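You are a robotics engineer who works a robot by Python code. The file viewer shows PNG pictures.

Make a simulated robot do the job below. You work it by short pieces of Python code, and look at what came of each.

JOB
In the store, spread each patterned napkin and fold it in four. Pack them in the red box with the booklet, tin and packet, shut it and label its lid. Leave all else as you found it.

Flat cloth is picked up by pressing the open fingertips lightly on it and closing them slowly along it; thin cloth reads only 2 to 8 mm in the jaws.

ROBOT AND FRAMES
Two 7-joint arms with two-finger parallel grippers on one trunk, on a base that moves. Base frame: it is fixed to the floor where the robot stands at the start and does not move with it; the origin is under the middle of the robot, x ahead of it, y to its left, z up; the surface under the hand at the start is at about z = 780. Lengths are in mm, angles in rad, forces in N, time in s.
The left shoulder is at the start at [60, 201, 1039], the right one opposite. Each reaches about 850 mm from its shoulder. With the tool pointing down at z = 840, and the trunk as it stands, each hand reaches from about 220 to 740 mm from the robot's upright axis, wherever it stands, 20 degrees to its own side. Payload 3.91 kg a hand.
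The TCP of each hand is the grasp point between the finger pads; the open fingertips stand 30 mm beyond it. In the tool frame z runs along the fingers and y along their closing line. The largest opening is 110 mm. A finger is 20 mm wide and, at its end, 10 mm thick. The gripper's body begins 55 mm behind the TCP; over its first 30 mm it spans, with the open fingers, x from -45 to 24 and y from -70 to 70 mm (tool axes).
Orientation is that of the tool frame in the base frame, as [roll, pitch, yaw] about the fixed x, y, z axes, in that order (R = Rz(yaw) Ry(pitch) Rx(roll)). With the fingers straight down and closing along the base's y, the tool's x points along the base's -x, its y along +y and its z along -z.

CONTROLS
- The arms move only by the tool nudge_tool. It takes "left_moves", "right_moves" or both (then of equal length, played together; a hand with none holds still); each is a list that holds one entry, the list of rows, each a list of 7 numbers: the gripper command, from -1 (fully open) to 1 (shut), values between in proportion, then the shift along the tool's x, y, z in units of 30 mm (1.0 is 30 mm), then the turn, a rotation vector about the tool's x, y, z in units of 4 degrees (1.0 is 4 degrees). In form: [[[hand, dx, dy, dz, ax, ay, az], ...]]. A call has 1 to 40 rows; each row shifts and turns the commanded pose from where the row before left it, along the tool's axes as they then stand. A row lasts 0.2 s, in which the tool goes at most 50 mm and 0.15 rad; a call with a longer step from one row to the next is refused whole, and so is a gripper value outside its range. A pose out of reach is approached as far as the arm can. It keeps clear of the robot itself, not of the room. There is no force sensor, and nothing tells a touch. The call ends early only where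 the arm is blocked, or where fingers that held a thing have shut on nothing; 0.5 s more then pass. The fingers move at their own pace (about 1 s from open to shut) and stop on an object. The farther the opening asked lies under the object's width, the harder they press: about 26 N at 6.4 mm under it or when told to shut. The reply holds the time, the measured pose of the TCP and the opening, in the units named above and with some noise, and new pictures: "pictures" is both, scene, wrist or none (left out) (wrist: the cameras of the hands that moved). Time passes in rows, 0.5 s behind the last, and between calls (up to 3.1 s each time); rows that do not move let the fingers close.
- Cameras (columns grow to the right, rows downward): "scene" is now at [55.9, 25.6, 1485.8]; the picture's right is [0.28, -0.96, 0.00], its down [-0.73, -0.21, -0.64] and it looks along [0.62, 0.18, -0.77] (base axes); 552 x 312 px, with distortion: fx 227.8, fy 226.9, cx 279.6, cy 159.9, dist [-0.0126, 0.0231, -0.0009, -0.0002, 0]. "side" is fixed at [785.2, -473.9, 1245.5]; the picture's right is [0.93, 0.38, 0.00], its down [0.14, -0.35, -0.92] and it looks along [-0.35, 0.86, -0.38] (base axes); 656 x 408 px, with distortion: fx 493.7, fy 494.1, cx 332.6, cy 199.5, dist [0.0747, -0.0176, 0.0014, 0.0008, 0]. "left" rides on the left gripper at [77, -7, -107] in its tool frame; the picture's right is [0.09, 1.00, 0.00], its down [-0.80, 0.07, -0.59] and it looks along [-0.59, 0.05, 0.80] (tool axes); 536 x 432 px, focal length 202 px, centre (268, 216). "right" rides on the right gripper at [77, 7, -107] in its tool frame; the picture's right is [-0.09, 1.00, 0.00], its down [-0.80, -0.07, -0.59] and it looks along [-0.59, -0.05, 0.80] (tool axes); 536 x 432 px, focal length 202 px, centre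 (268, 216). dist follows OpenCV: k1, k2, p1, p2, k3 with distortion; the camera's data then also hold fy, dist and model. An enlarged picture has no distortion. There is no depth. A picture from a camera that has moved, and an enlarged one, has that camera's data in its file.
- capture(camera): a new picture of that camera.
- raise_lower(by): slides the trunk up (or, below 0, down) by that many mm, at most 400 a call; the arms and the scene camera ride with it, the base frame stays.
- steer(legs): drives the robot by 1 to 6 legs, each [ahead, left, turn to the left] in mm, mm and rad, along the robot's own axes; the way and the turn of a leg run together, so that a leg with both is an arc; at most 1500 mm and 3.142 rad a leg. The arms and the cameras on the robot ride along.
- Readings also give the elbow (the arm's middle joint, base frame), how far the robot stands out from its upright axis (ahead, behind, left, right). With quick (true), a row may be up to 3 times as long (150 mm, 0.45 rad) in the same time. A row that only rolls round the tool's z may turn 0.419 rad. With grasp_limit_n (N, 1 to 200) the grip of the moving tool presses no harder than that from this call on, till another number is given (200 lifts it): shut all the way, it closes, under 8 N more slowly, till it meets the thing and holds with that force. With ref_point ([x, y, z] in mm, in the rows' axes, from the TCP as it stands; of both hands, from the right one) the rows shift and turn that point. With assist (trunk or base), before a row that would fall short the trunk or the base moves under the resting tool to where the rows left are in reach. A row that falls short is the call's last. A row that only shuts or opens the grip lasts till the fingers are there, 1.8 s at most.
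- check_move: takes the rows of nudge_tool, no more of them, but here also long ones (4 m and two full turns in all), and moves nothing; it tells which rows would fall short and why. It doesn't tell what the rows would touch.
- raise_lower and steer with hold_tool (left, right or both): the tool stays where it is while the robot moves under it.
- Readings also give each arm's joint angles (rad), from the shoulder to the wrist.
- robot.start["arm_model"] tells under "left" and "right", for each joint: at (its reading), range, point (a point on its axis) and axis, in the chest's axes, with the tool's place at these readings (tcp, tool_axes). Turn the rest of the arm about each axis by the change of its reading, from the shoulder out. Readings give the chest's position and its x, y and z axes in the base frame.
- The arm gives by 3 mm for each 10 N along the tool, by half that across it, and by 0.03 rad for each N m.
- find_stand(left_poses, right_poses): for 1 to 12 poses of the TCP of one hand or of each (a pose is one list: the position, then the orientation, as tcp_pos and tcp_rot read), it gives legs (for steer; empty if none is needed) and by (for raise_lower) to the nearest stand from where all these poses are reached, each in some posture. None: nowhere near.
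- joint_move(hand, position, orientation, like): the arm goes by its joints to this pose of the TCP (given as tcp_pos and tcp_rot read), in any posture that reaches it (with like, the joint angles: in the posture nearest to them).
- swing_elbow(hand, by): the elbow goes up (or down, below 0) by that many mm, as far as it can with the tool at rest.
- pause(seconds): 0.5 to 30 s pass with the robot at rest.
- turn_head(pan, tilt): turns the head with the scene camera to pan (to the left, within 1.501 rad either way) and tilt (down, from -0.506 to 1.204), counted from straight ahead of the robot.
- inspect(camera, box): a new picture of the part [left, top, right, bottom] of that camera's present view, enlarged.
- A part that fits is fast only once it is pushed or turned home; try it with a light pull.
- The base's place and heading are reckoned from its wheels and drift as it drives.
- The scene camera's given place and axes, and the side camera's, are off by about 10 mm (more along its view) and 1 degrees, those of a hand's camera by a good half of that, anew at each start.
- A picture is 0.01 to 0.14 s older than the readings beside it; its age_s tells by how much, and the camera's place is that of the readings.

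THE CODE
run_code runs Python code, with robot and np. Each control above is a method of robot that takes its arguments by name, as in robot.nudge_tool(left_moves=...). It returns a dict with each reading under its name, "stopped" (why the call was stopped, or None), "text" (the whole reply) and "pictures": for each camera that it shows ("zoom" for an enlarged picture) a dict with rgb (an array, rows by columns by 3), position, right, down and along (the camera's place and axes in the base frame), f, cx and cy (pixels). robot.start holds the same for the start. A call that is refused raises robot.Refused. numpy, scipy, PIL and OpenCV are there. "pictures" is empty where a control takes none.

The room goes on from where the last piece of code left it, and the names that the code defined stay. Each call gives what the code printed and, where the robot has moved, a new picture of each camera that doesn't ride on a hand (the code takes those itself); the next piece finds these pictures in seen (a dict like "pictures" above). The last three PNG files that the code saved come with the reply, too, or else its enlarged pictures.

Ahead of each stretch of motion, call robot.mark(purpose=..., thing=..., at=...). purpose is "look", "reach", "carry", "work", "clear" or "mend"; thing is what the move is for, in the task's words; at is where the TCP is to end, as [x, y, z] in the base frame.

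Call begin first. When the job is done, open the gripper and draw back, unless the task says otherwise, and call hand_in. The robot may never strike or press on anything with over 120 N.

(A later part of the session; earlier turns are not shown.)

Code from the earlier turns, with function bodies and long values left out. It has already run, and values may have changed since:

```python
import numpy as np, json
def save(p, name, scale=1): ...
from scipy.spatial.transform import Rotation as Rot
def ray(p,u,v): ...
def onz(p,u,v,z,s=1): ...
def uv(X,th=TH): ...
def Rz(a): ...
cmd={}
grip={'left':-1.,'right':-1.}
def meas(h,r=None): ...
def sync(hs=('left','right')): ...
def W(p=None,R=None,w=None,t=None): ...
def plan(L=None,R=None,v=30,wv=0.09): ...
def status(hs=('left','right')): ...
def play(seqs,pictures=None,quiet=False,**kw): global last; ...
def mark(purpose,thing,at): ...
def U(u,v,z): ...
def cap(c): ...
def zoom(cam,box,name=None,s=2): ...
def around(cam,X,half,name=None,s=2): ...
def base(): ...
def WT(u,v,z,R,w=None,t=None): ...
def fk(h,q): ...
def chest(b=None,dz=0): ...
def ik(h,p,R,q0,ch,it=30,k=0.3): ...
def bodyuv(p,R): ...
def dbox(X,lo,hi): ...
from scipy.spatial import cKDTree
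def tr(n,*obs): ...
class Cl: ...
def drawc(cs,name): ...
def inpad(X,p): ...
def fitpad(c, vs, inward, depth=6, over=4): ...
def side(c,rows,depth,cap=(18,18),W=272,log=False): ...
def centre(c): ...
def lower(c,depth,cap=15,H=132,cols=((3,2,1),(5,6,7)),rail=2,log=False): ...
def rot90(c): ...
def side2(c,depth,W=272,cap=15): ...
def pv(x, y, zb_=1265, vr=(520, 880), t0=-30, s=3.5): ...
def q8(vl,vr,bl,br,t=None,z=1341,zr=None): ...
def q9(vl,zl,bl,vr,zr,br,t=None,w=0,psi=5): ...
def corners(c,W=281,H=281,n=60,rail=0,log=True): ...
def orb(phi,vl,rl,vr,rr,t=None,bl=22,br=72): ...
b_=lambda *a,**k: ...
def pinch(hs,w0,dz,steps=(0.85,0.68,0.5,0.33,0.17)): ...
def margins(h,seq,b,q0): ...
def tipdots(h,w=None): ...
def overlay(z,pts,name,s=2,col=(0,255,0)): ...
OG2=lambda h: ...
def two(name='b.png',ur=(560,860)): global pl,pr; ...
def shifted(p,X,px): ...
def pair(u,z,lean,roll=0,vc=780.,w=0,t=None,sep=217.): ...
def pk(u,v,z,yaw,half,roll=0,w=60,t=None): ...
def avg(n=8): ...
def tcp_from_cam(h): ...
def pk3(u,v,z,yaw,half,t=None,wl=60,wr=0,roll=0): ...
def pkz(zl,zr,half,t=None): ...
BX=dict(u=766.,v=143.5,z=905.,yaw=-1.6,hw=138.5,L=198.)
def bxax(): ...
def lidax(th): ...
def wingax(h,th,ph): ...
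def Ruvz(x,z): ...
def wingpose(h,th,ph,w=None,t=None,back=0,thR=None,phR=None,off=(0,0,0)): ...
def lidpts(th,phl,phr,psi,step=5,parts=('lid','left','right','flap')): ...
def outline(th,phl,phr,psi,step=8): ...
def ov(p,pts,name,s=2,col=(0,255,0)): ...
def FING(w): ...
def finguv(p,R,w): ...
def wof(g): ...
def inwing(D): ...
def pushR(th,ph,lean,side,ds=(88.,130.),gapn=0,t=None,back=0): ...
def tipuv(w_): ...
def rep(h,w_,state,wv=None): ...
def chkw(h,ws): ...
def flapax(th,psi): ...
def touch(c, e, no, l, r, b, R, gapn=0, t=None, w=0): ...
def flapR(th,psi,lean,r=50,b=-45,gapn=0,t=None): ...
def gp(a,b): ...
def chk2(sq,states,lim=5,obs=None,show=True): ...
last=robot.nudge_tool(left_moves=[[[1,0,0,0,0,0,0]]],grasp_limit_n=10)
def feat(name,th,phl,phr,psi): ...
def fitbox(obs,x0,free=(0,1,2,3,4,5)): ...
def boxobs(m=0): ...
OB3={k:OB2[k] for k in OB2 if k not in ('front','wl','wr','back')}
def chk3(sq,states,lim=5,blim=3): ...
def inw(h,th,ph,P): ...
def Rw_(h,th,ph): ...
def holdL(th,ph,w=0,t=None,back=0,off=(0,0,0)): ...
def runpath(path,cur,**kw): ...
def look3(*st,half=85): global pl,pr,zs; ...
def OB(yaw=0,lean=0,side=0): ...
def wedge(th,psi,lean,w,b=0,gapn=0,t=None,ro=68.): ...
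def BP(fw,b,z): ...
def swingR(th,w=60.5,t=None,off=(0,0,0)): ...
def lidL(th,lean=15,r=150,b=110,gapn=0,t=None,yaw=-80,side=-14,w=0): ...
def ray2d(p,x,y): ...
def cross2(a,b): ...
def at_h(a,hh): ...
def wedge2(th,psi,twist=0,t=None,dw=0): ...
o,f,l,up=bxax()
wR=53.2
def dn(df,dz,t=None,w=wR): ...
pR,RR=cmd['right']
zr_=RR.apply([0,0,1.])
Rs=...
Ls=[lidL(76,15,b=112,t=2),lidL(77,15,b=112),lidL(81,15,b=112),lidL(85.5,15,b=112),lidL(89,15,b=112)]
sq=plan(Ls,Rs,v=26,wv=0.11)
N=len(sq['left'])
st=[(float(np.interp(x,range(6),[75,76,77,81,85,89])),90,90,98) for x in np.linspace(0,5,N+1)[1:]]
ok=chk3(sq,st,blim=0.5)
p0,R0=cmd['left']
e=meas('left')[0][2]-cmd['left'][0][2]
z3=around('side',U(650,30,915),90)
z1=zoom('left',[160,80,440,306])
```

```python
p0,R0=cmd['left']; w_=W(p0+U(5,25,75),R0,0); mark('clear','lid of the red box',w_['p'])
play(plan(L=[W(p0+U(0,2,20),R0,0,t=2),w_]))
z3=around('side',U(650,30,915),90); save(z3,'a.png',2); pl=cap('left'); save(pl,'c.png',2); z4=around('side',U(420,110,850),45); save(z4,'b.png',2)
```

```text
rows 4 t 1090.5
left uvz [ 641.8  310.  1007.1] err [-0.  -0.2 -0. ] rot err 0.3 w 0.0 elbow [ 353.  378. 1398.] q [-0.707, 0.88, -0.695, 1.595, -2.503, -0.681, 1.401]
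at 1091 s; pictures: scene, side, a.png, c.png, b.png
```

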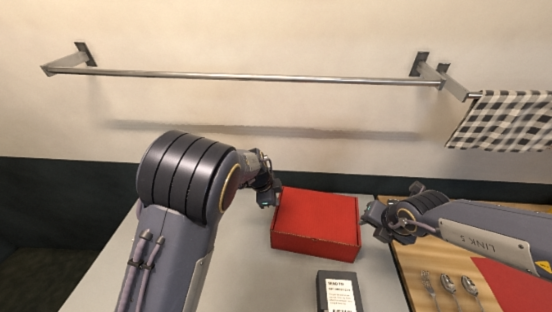

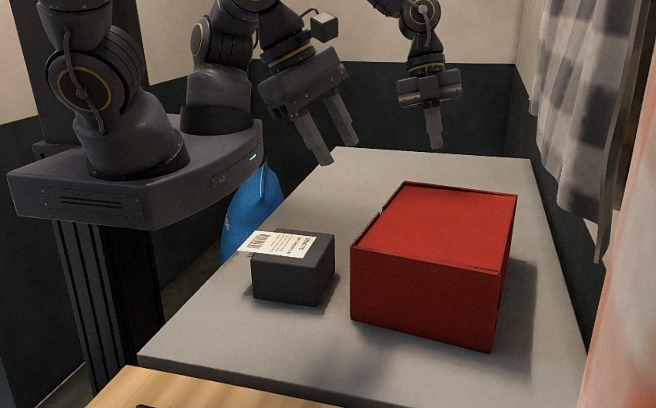

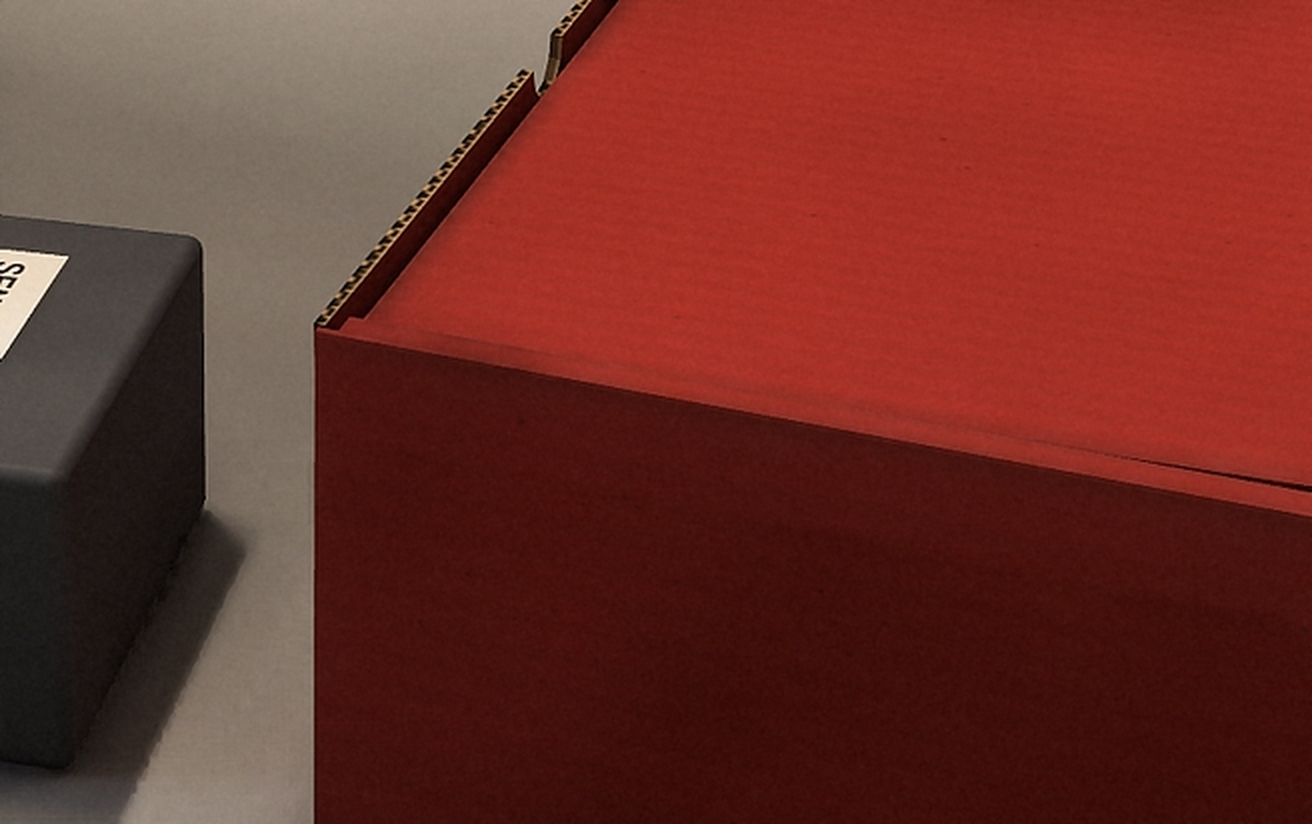

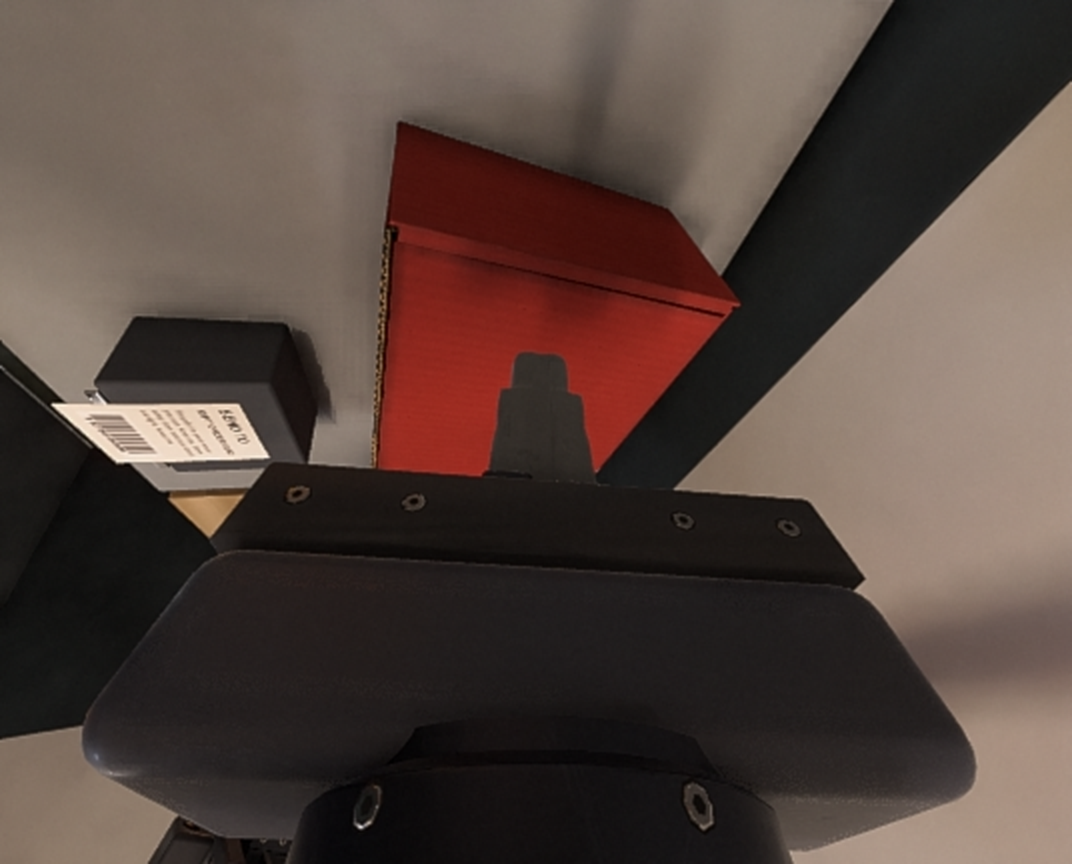

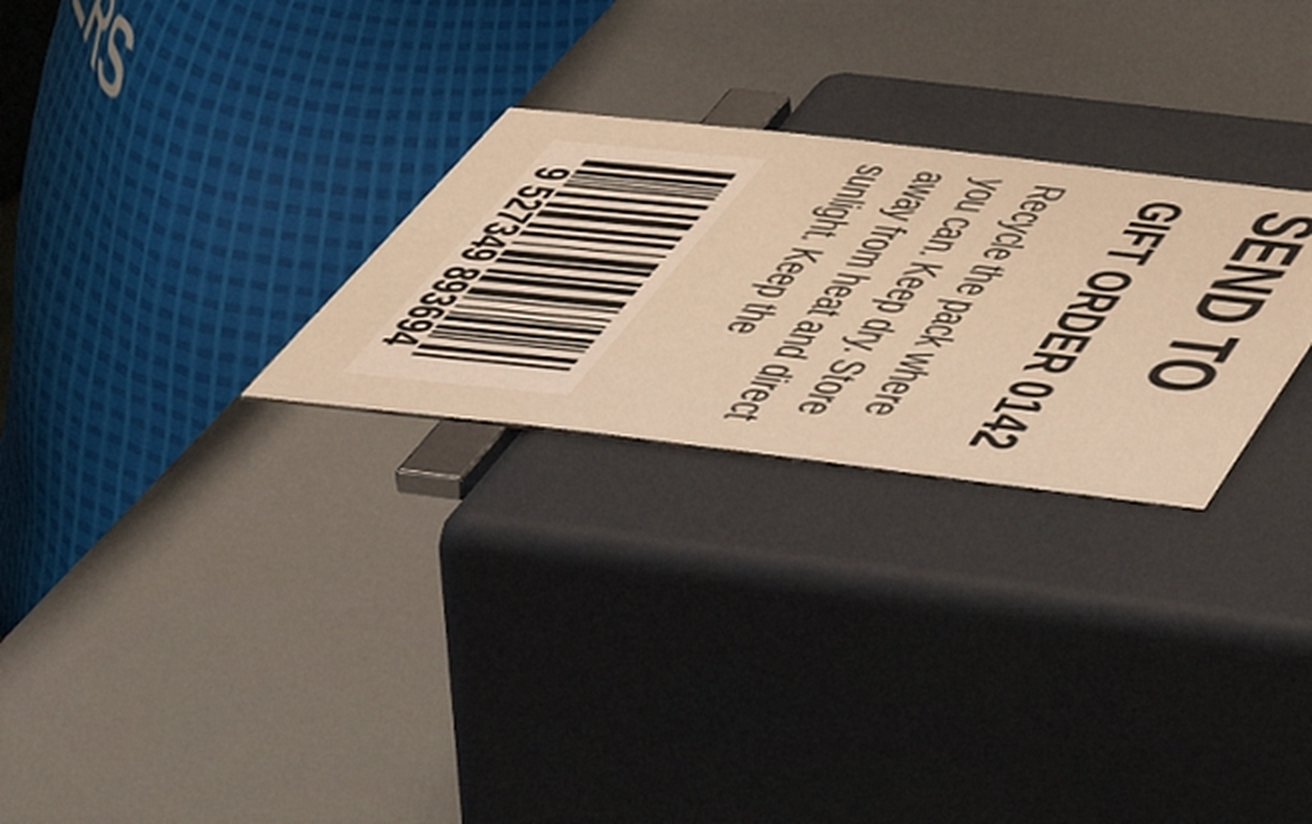

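```python
zl=zoom('left',[10,150,160,271],'c.png',2); zs=around('scene',U(430,110,857),42,'a.png',2); pr=cap('right'); save(pr,'b.png',2)
```

```text
at 1091 s; pictures: c.png, a.png, b.png
```

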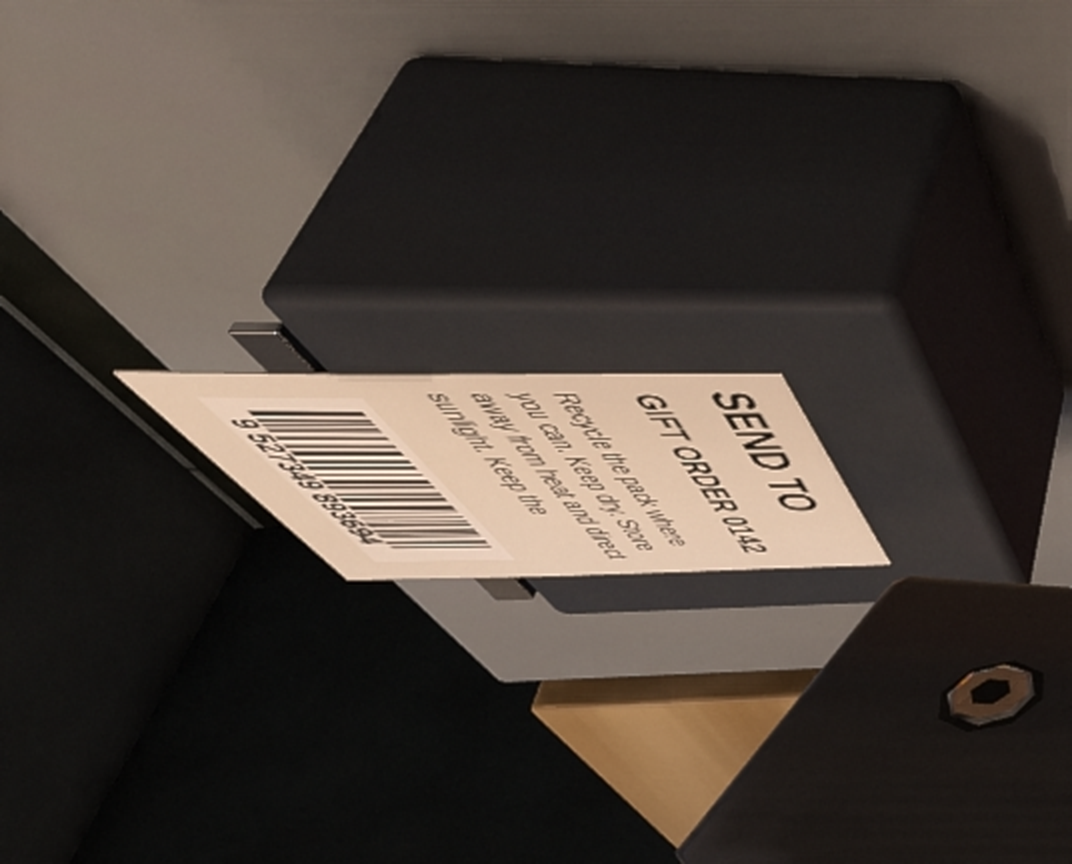

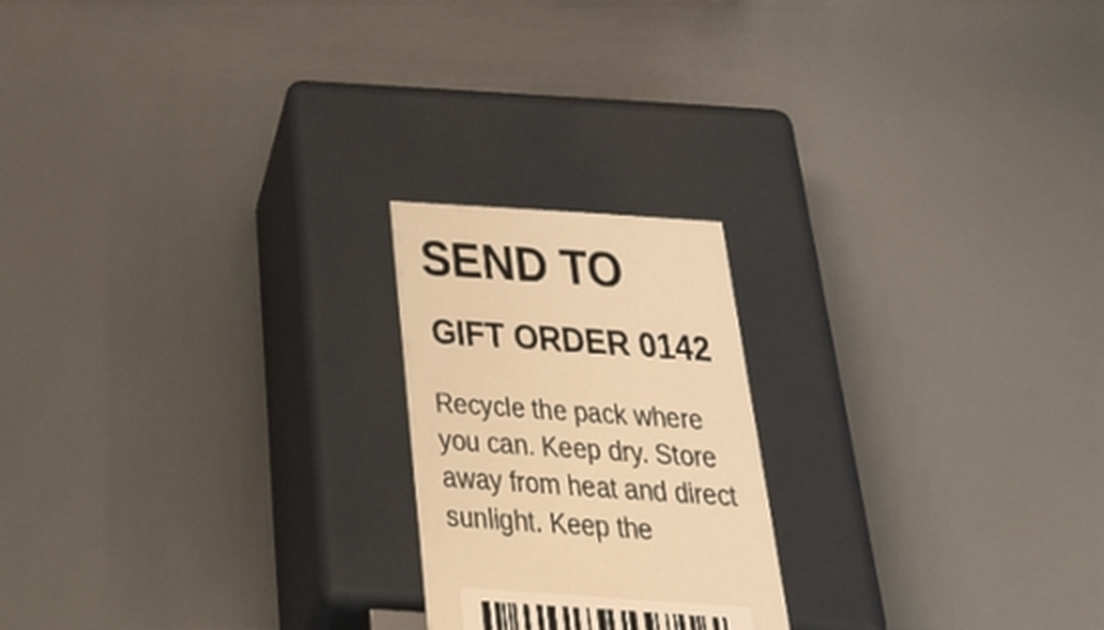

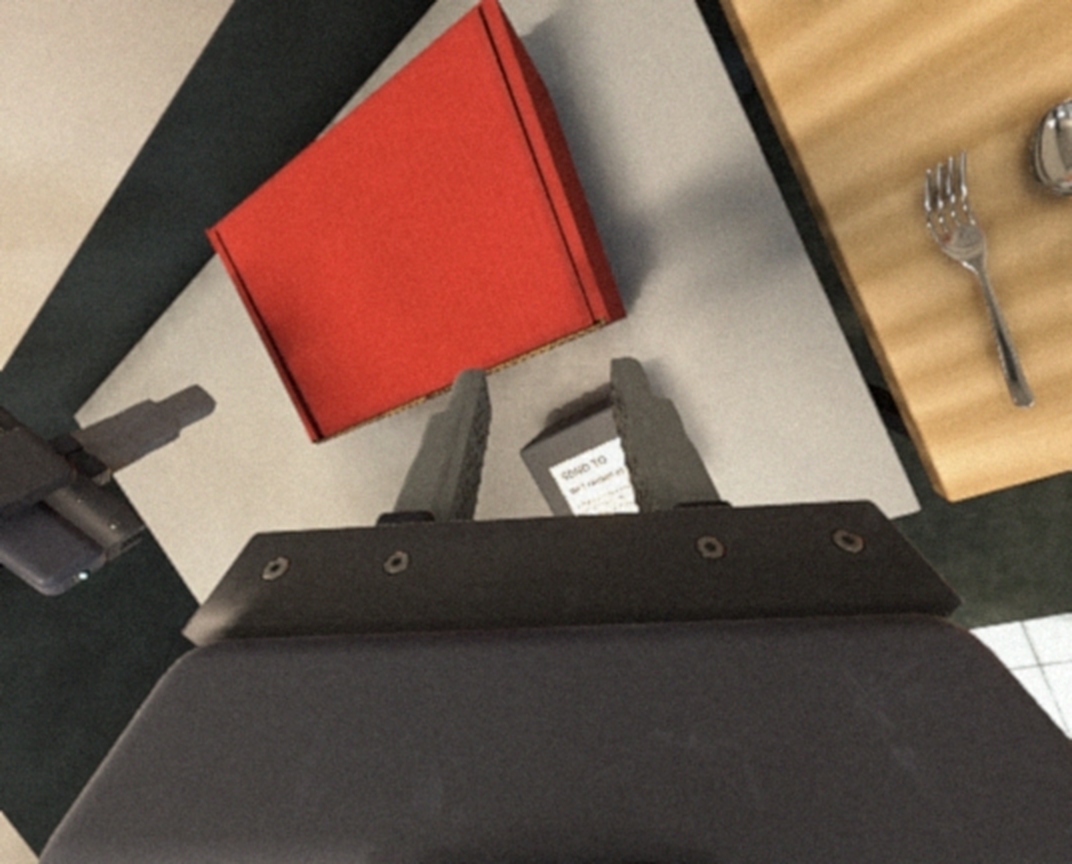

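```python
A=tr('far-left',(zl,782,374),(zs,389,200),(pr,549,468)); A2=tr('far-left (hands only)',(zl,782,374),(pr,549,468)); B=tr('far-right',(zl,890,564),(zs,723,222))
for zz in (A[2],):
    print([uv(onz(zl,x,y,zz,2)).round(1) for x,y in ((113,371),(347,580),(782,374),(890,564),(229,332),(497,599))])
    print('disp',[uv(onz(zl,x,y,zz-1,2)).round(1) for x,y in ((264,297),(895,296),(560,613))])
obs=[(pr,'frontL',314,443),(pr,'backL',206,232),(pr,'frontR',610,320),(pl,'frontL',386,222),(pl,'backL',740,304),(pl,'frontbotL',398,122),(pr,'frontbotR',626,317)]
x=fitbox(obs,[768,148,-8,92,91,90],free=(0,1,2))
print(last['right_joint angles'],last['left_joint angles'],base())
```

```text
far-left [463.1 142.9 855.6] [1.2, 0.3, 1.4]
far-left (hands only) [463.2 143.1 855.8] [1.3, 1.3]
far-right [460.6  66.9 855.6] [0.9, 0.9]
[array([349.1, 145.7, 855.6]), array([347.7,  70.2, 855.6]), array([461.7, 142.7, 855.6]), array([460.2,  68. , 855.6]), array([373.5, 156.8, 855.6]), array([372.3,  59.4, 855.6])]
disp [array([383.4, 165.5, 854.6]), array([490. , 166.1, 854.6]), array([381.1,  50.2, 854.6])]
u v yaw th phl phr [768.4 144.   -8.6  92.   91.   90. ]
[('frontL', np.float64(1.7)), ('backL', np.float64(8.0)), ('frontR', np.float64(1.7)), ('frontL', np.float64(5.6)), ('backL', np.float64(1.1)), ('frontbotL', np.float64(3.8)), ('frontbotR', np.float64(1.3))]
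[-0.251, 0.141, -0.251, 2.194, 2.569, -0.405, 0.923] [-0.707, 0.88, -0.695, 1.595, -2.503, -0.681, 1.401] [ 97.5 265.7  -0.7]
at 1091 s; pictures: none, as the robot has not moved
```

```python
BX.update(u=768.4,v=144.5,yaw=-8.5)
def RS(az,pitch,cam,roll=0):
    # fingers point along +v turned by az, nose down by pitch; cam=+1: camera toward +u
    a=np.radians(az); p=np.radians(pitch); z=np.array([-np.sin(a)*np.cos(p),np.cos(a)*np.cos(p),-np.sin(p)]); x=cam*np.array([np.cos(a),np.sin(a),0]); return Ruvz(x,z)*Rz(roll)
OB3['disp']=([380,49,780],[492,167,855]); OB3['wood']=([280,-1500,700],[895,-135,795])
ch=chest()
for cam in (1,-1):
    for nm,w_ in (('pick',WT(358.5,90,855.5,RS(-1.5,3,cam),20)),('lay',WT(*BP(146,-56,916),RS(-8.5,12,cam),0))):
        for q0 in ([0.8,1.0,0.5,1.9,0,0.8,0],[0.8,1.0,0.5,1.9,2.7,-0.8,0],[0.8,1.0,0.5,1.9,-2.7,-0.8,0]):
            for k in (0.0,):
                q,e,pts=ik('right',w_['p'],w_['R'],np.array(q0),ch,it=150,k=k); q[6]=(q[6]+np.pi)%(2*np.pi)-np.pi
                print(cam,nm,q.round(2).tolist(),round(e),pts[1].round(),pts[2].round())
for cam in (1,-1):
    ws=[WT(358.5,20,900,RS(-1.5,15,cam),20),WT(358.5,90,855.5,RS(-1.5,3,cam),20),WT(340,90,930,RS(-1.5,3,cam),20),WT(*BP(146,-56,950),RS(-8.5,8,cam),0),WT(*BP(146,-56,916),RS(-8.5,12,cam),0)]
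    print('cam',cam,'turn deg',np.degrees((ws[0]['R']*cmd['right'][1].inv()).magnitude()).round()); chkw('right',ws)
```

```text
1 pick [0.83, 1.19, -0.14, 1.85, 0.72, 1.33, 1.53] 0 [ 362. -202. 1174.] [ 352. -145.  868.]
1 pick [1.59, 1.44, 0.76, 1.85, 2.93, -1.11, -0.74] 0 [ 144. -269. 1064.] [ 352. -145.  868.]
1 pick [1.43, 1.31, 0.55, 1.85, -3.08, -1.09, -0.99] 0 [ 198. -273. 1107.] [ 352. -145.  868.]
1 lay [0.53, 1.11, 0.08, 1.41, 0.94, 1.25, 2.16] 0 [ 413. -136. 1227.] [ 582. -117.  965.]
1 lay [1.03, 1.39, 0.96, 1.41, 3.12, -0.98, -0.39] 0 [ 322. -229. 1097.] [ 582. -117.  965.]
1 lay [0.92, 1.27, 0.74, 1.41, -2.86, -1.0, -0.59] 0 [ 346. -217. 1143.] [ 582. -117.  965.]
-1 pick [1.52, 1.38, 0.67, 1.85, -0.1, 1.09, -0.85] 0 [ 166. -273. 1083.] [ 352. -145.  868.]
-1 pick [0.88, 1.19, -0.08, 1.85, 3.82, -1.3, 1.57] 0 [ 350. -212. 1173.] [ 352. -145.  868.]
-1 pick [0.8, 1.2, -0.18, 1.85, -2.39, -1.36, 1.51] 0 [ 371. -195. 1175.] [ 352. -145.  868.]
-1 lay [0.99, 1.33, 0.87, 1.41, 0.11, 0.98, -0.48] 0 [ 332. -225. 1118.] [ 582. -117.  965.]
-1 lay [0.57, 1.11, 0.14, 1.41, 4.02, -1.22, 2.18] 0 [ 407. -146. 1222.] [ 582. -117.  965.]
-1 lay [0.5, 1.11, 0.03, 1.41, -2.17, -1.28, 2.14] 0 [ 417. -129. 1230.] [ 582. -117.  965.]
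cam 1 turn deg 72.0
right every row is in reach
cam -1 turn deg 173.0
right every row is in reach
at 1091 s; pictures: scene, side
```

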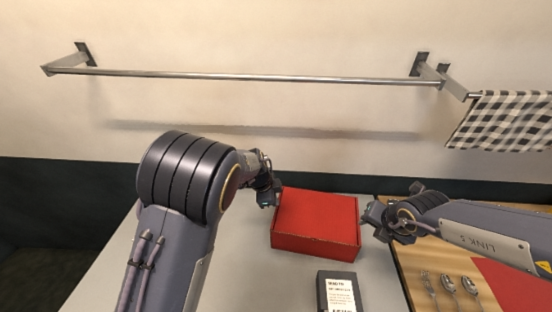

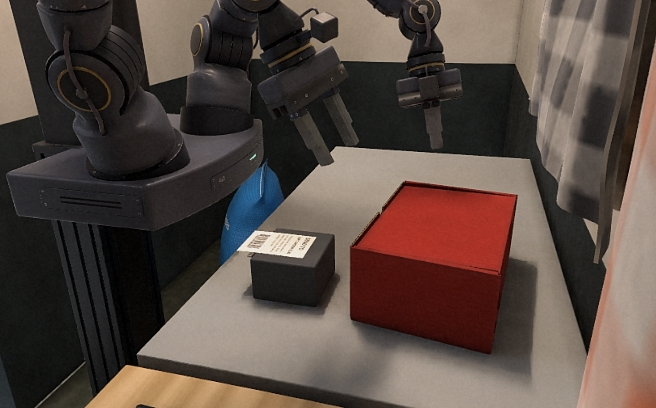

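```python
pre=WT(357,15,885,RS(-1.5,8,1),45)
q1,e,pts=ik('right',pre['p'],pre['R'],np.array([1.0,1.15,0.1,1.85,0.45,1.2,1.7]),ch,it=150,k=0); print(q1.round(2),e,pts)
q0=np.array(last['right_joint angles']); c_,A_=ch; T=boxobs(); Lp=cKDTree(np.r_[bodyuv(*meas('left')),finguv(*meas('left'),0)])
for s_ in np.linspace(0,1,11):
    x,Rm,axs,pt=fk('right',q0+(q1-q0)*s_); p=c_+A_@x; R=Rot.from_matrix(A_@Rm); X=np.r_[bodyuv(p,R),finguv(p,R,45)]
    print(round(s_,1),'tips',uv(p+R.apply([0,0,30.])).round(),'elbow',uv(c_+A_@pt[3]).round(),'box',round(T.query(X)[0].min()),'left',round(Lp.query(X)[0].min()),{k:round(float(dbox(X,*b_))) for k,b_ in OB3.items() if dbox(X,*b_)<90})
```

```text
[1.1 1.  0.1 1.8 0.5 1.4 1.8] 8.038873388460929e-14 [array([ 153.1,   60.8, 1137.1]), array([ 286.4, -238. , 1222.3]), array([ 350.9, -217.6,  917.7])]
0.0 tips [ 528.   38. 1041.] elbow [ 198.  -44. 1455.] box 131 left 208 {}
0.1 tips [ 569.    9. 1030.] elbow [ 228.  -45. 1449.] box 118 left 217 {}
0.2 tips [ 599.   -8. 1014.] elbow [ 256.  -52. 1439.] box 107 left 227 {}
0.3 tips [616. -17. 994.] elbow [ 282.  -65. 1423.] box 91 left 240 {}
0.4 tips [619. -17. 969.] elbow [ 304.  -84. 1403.] box 68 left 254 {}
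0.5 tips [606. -11. 942.] elbow [ 319. -107. 1379.] box 43 left 271 {}
0.6 tips [578.  -2. 917.] elbow [ 328. -133. 1352.] box 22 left 279 {}
0.7 tips [536.   7. 897.] elbow [ 330. -161. 1322.] box 16 left 289 {'table': 89, 'disp': 69}
0.8 tips [483.  14. 885.] elbow [ 323. -188. 1290.] box 59 left 308 {'table': 74, 'disp': 45, 'wood': 77}
0.9 tips [422.  17. 881.] elbow [ 309. -215. 1256.] box 117 left 330 {'table': 58, 'disp': 38, 'wood': 58}
1.0 tips [357.  15. 885.] elbow [ 286. -238. 1222.] box 163 left 363 {'table': 47, 'disp': 40, 'wood': 40}
at 1091 s; pictures: none, as the robot has not moved
```

```python
pre=WT(385,-25,945,RS(-3,20,1),45)
q1,e,pts=ik('right',pre['p'],pre['R'],np.array([1.0,0.85,0.2,1.9,0.5,1.0,1.7]),ch,it=150,k=0); print(q1.round(2),e,pts)
for s_ in np.linspace(0,1,11):
    x,Rm,axs,pt=fk('right',q0+(q1-q0)*s_); p=c_+A_@x; R=Rot.from_matrix(A_@Rm); X=np.r_[bodyuv(p,R),finguv(p,R,45)]
    print(round(s_,1),'tips',uv(p+R.apply([0,0,30.])).round(),'elbow',uv(c_+A_@pt[3]).round(),'box',round(T.query(X)[0].min()),'left',round(Lp.query(X)[0].min()),{k:round(float(dbox(X,*b_))) for k,b_ in OB3.items() if dbox(X,*b_)<90})
print(last['right_tcp_rot'], meas('right')[1].as_euler('xyz'))
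```

```text
[1.  0.7 0.1 1.8 0.5 1.4 1.9] 2.0495186137532011e-13 [array([ 153.1,   60.8, 1137.1]), array([ 262. , -205.9, 1314.1]), array([ 373.4, -245.5, 1025.3])]
0.0 tips [ 528.   38. 1041.] elbow [ 198.  -44. 1455.] box 131 left 208 {}
0.1 tips [ 570.    9. 1040.] elbow [ 218.  -46. 1451.] box 127 left 219 {}
0.2 tips [ 601.  -10. 1038.] elbow [ 237.  -53. 1444.] box 128 left 232 {}
0.3 tips [ 620.  -20. 1032.] elbow [ 254.  -64. 1435.] box 124 left 244 {}
0.4 tips [ 627.  -22. 1021.] elbow [ 269.  -79. 1423.] box 113 left 256 {}
0.5 tips [ 619.  -20. 1005.] elbow [ 280.  -96. 1408.] box 98 left 270 {}
0.6 tips [596. -16. 988.] elbow [ 287. -117. 1392.] box 82 left 277 {}
0.7 tips [559. -13. 971.] elbow [ 289. -139. 1374.] box 69 left 285 {}
0.8 tips [510. -12. 956.] elbow [ 285. -161. 1355.] box 72 left 301 {}
0.9 tips [451. -16. 948.] elbow [ 276. -184. 1335.] box 106 left 323 {}
1.0 tips [385. -25. 945.] elbow [ 262. -206. 1314.] box 167 left 359 {}
[-2.847, -0.356, -0.456] [-2.8 -0.4 -0.5]
at 1091 s; pictures: none, as the robot has not moved
```

```python
mark('reach','label',WT(358.5,90,855.5,RS(-1.5,3,1))['p'])
last=robot.joint_move(hand='right',position=[float(a) for a in pre['p']],orientation=[float(a) for a in pre['R'].as_euler('xyz')],like=[float(a) for a in q1]); print(last['stopped']); sync(['right']); status(['right'])
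ws=[WT(365,15,885,RS(-2,9,1),30),WT(358.5,50,857,RS(-1.5,3,1),22)]
sq=plan(R=ws,v=25); ok=chk3(sq,(92,90,90,90))
if ok:
    play(sq); pr=cap('right'); save(pr,'b.png',2); z4=around('side',U(380,70,865),45); save(z4,'a.png',2)
```

```text
None
right uvz [383.4 -53.3 955.5] err [0. 0. 0.] rot err 0.0 w 45.1 elbow [ 266. -200. 1317.] q [1.016, 0.7, 0.056, 1.845, 0.468, 1.367, 1.932]
6 rows: every row is in reach
{('right', 'table'): (11.5, 5), ('right', 'disp'): (11.5, 5), ('right', 'wood'): (24.1, 5)}
box walls {'right': (136.2, 5)} gap 
rows 6 t 1095.4
right uvz [357.4  19.5 858.3] err [-0.3 -0.6 -0.3] rot err 0.2 w 22.1 elbow [ 294. -243. 1172.] q [1.089, 1.155, 0.089, 1.765, 0.471, 1.323, 1.751]
at 1095 s; pictures: scene, side, b.png, a.png
```

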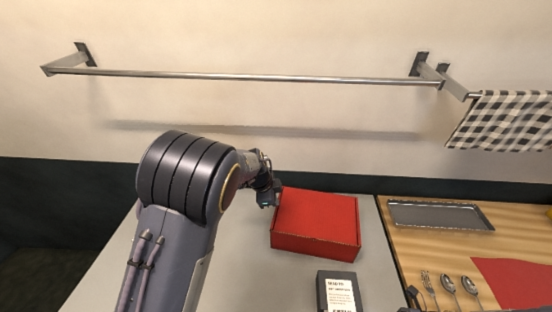

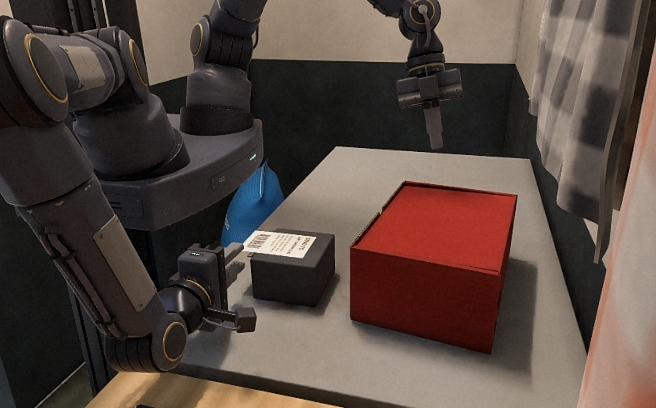

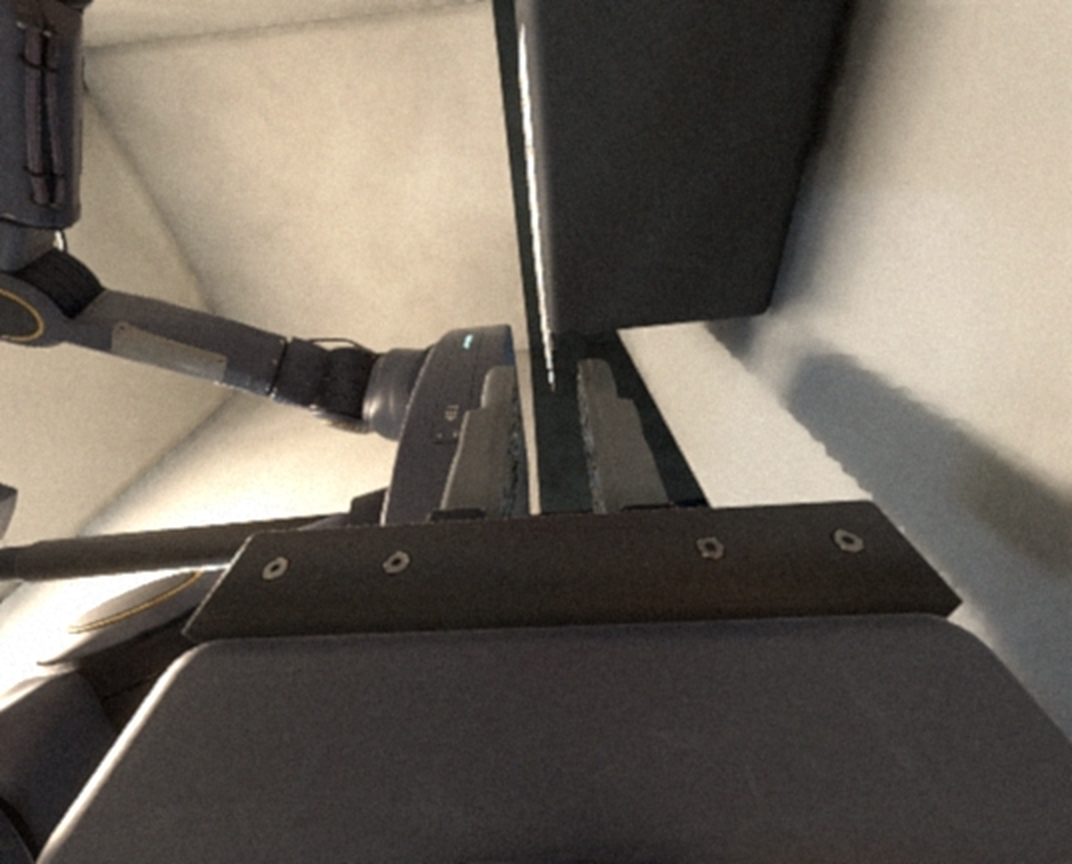

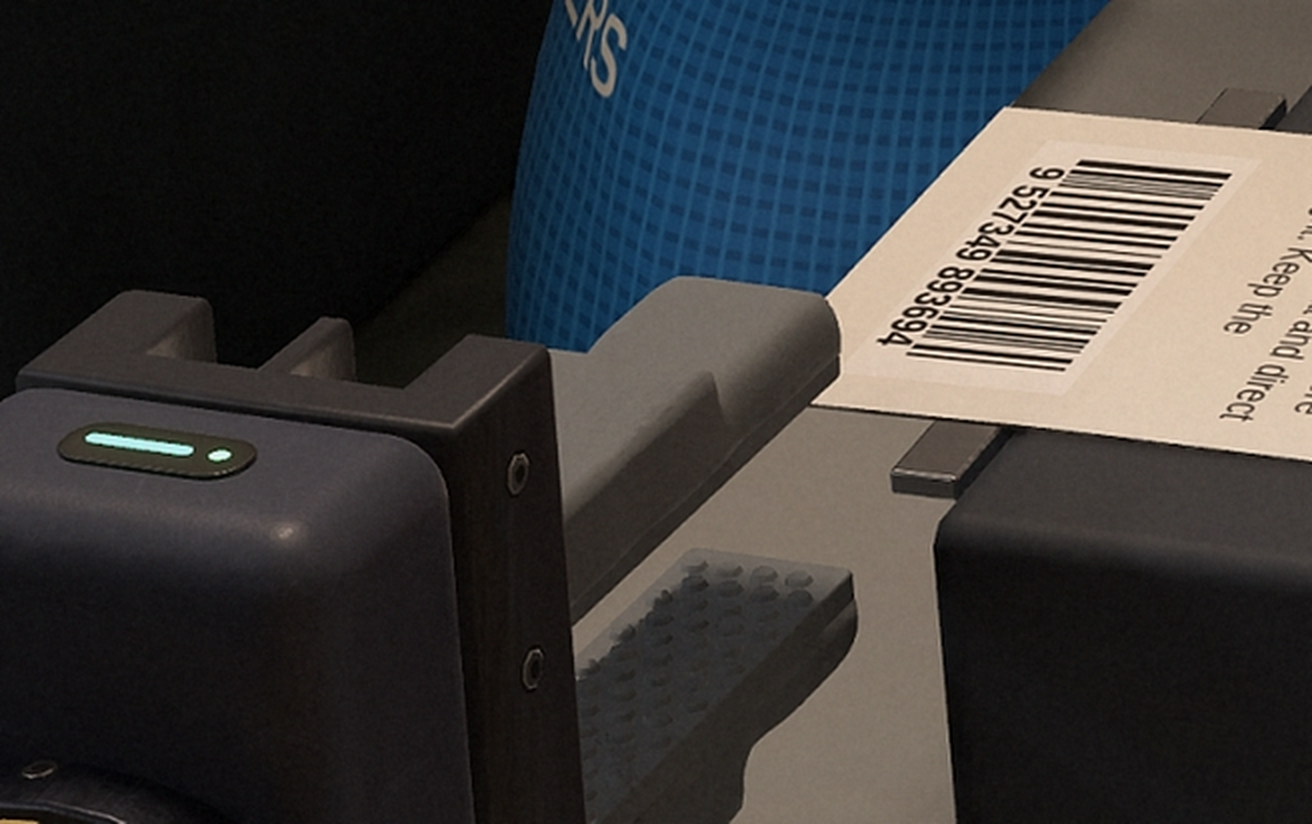

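```python
def onv(p,x,y,v,s=2):
    o_,d_=ray(p,(x+.5)/s-.5,(y+.5)/s-.5); o_=uv(o_); d_=uv(np.array(d_)*1000)/1000; return (o_+d_*(v-o_[1])/d_[1]).round(1)
print(onv(pr,552,390,69.5),onv(pr,522,30,67.5),onv(pr,546,290,69))
zc=onv(pr,552,390,69.5)[2]; zt=float(np.clip(zc,854,857))-0.5; print(zt)
w_=WT(360,91,zt,RS(-1.5,2.5,1),22)
sq=plan(R=[w_],v=14); ok=chk3(sq,(92,90,90,90))
if ok:
    play(sq); last=robot.nudge_tool(right_moves=[[[1,0,0,0,0,0,0]]],grasp_limit_n=20); grip['right']=1.0; print(last['stopped']); status(['right'])
    pr=cap('right'); save(pr,'b.png',2); z4=around('side',U(400,90,860),55); save(z4,'a.png',2)
```

```text
[346.8  69.5 855.6] [460.3  67.5 856. ] [389.9  69.  854.9]
855.1
3 rows: every row is in reach
{('right', 'table'): (8.9, 2), ('right', 'disp'): (10.0, 2), ('right', 'wood'): (22.2, 2)}
box walls {'right': (109.0, 2)} gap 
rows 3 t 1096.6
right uvz [359.4  60.8 856.2] err [ 0.2 -0.2 -0.2] rot err 0.2 w 22.1 elbow [ 306. -238. 1160.] q [1.054, 1.194, 0.113, 1.841, 0.518, 1.211, 1.716]
None
right uvz [359.   61.1 856.6] err [-0.2  0.   0.2] rot err 0.2 w 0.3 elbow [ 306. -238. 1160.] q [1.054, 1.196, 0.112, 1.843, 0.518, 1.213, 1.717]
at 1098 s; pictures: scene, side, b.png, a.png
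```

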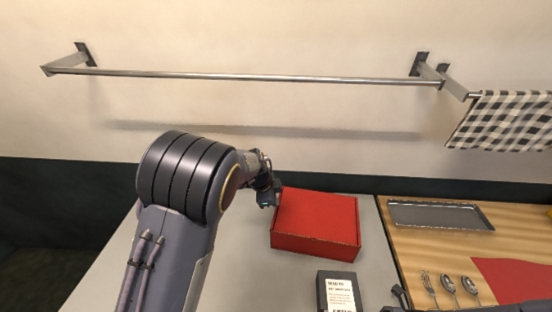

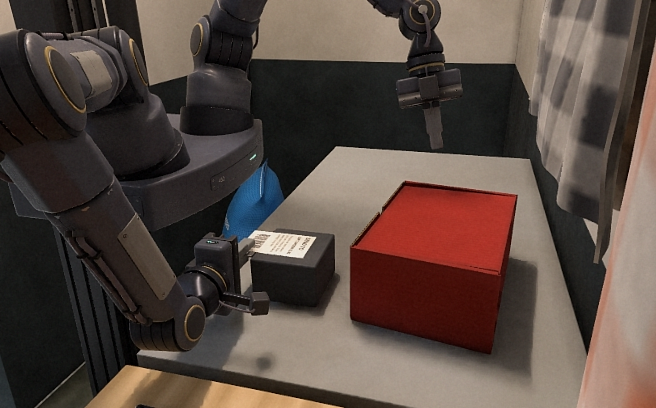

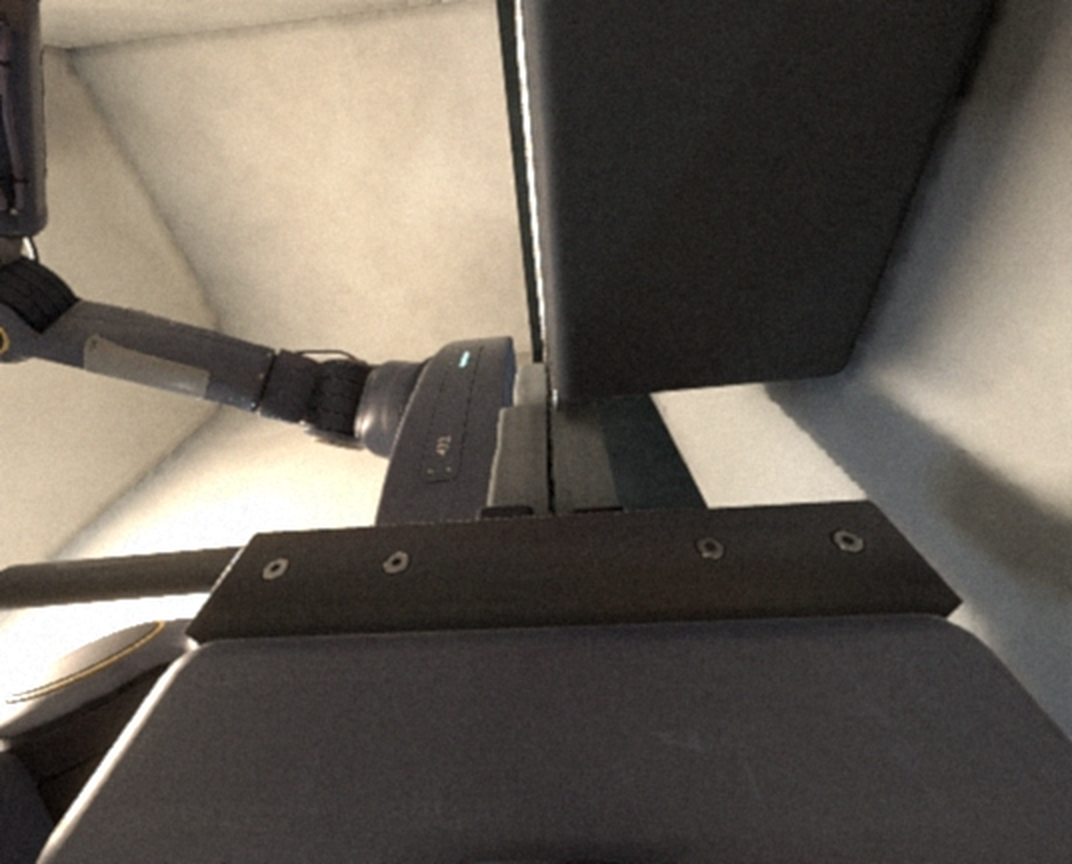

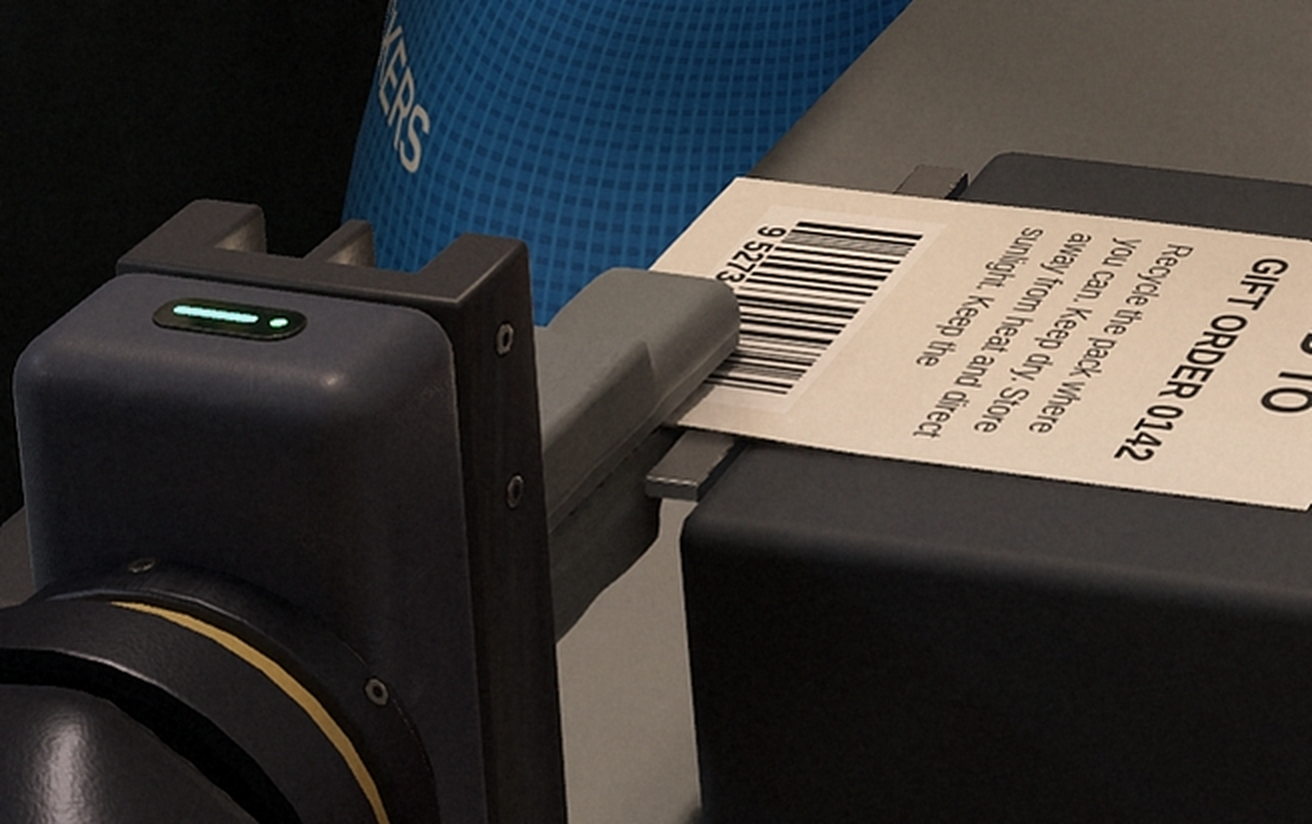

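```python
Rp=RS(-1.5,2.5,1)
mark('carry','label',WT(*BP(146,-56,916),RS(-8.5,12,1))['p'])
sq=plan(R=[WT(355,91,zt+4,Rp,0,t=2),WT(345,91,zt+22,Rp,0,t=3)]); play(sq)
pr=cap('right'); save(pr,'b.png',1); z4=around('side',U(400,90,865),65); save(z4,'a.png',2); zl=zoom('left',[10,150,160,271],'c.png',1)
```

```text
rows 5 t 1099.1
right uvz [343.9  60.7 878.4] err [-0.3 -0.4 -0. ] rot err 0.2 w 0.3 elbow [ 297. -240. 1182.] q [1.07, 1.126, 0.101, 1.927, 0.513, 1.208, 1.696]
at 1099 s; pictures: scene, side, b.png, a.png, c.png
```

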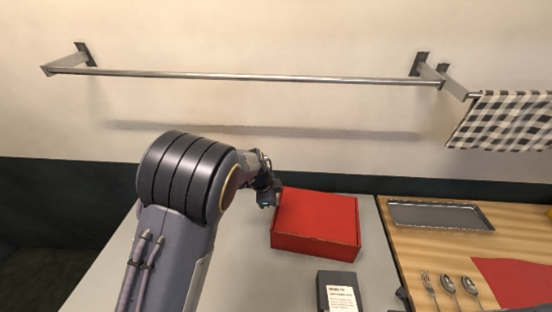

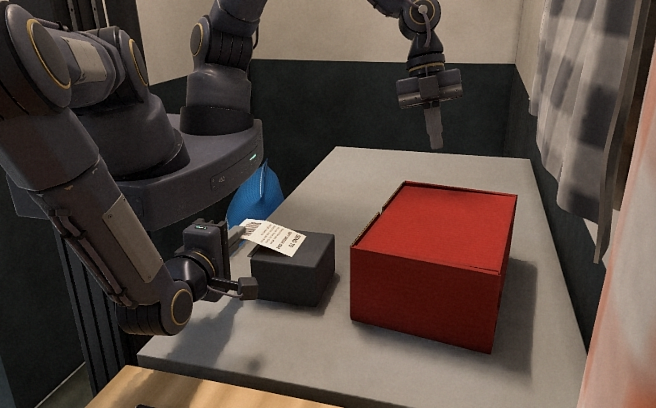

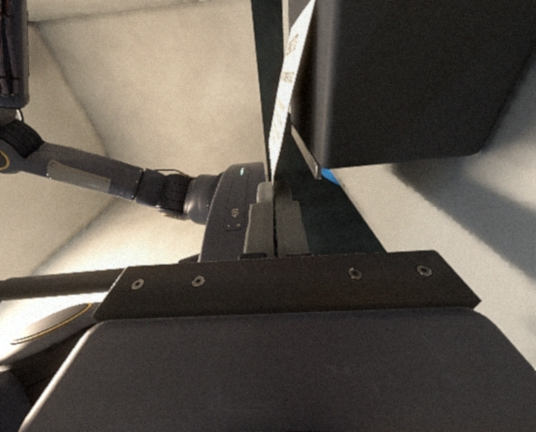

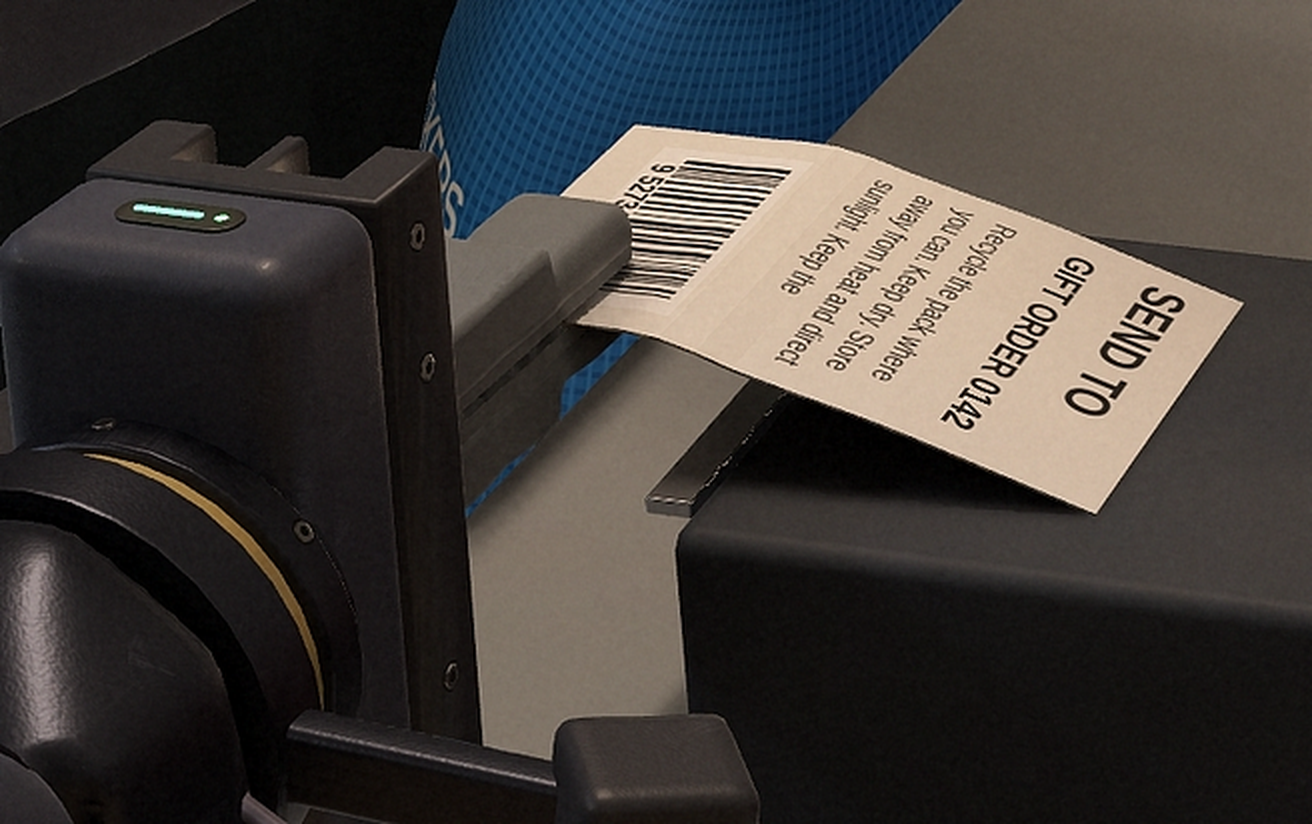

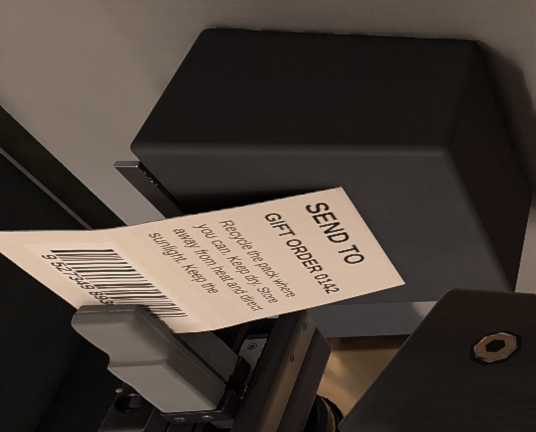

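```python
sq=plan(R=[WT(350,88,915,Rp,0),WT(390,80,965,RS(-3,2.5,1),0)],v=22); ok=chk3(sq,(92,90,90,90))
if ok:
    play(sq); pr=cap('right'); save(pr,'b.png',1); z4=around('side',U(430,90,945),65); save(z4,'a.png',2); pl=cap('left'); save(pl,'c.png',2)
```

```text
5 rows: every row is in reach
{('right', 'disp'): (33.5, 0)}
box walls {'right': (106.1, 4)} gap 
rows 5 t 1101.1
right uvz [388.6  49.9 965.4] err [ 0.1 -0.1 -0.9] rot err 0.3 w 0.3 elbow [ 288. -219. 1268.] q [1.012, 0.869, 0.192, 2.007, 0.614, 1.3, 1.848]
at 1101 s; pictures: scene, side, b.png, a.png, c.png
```

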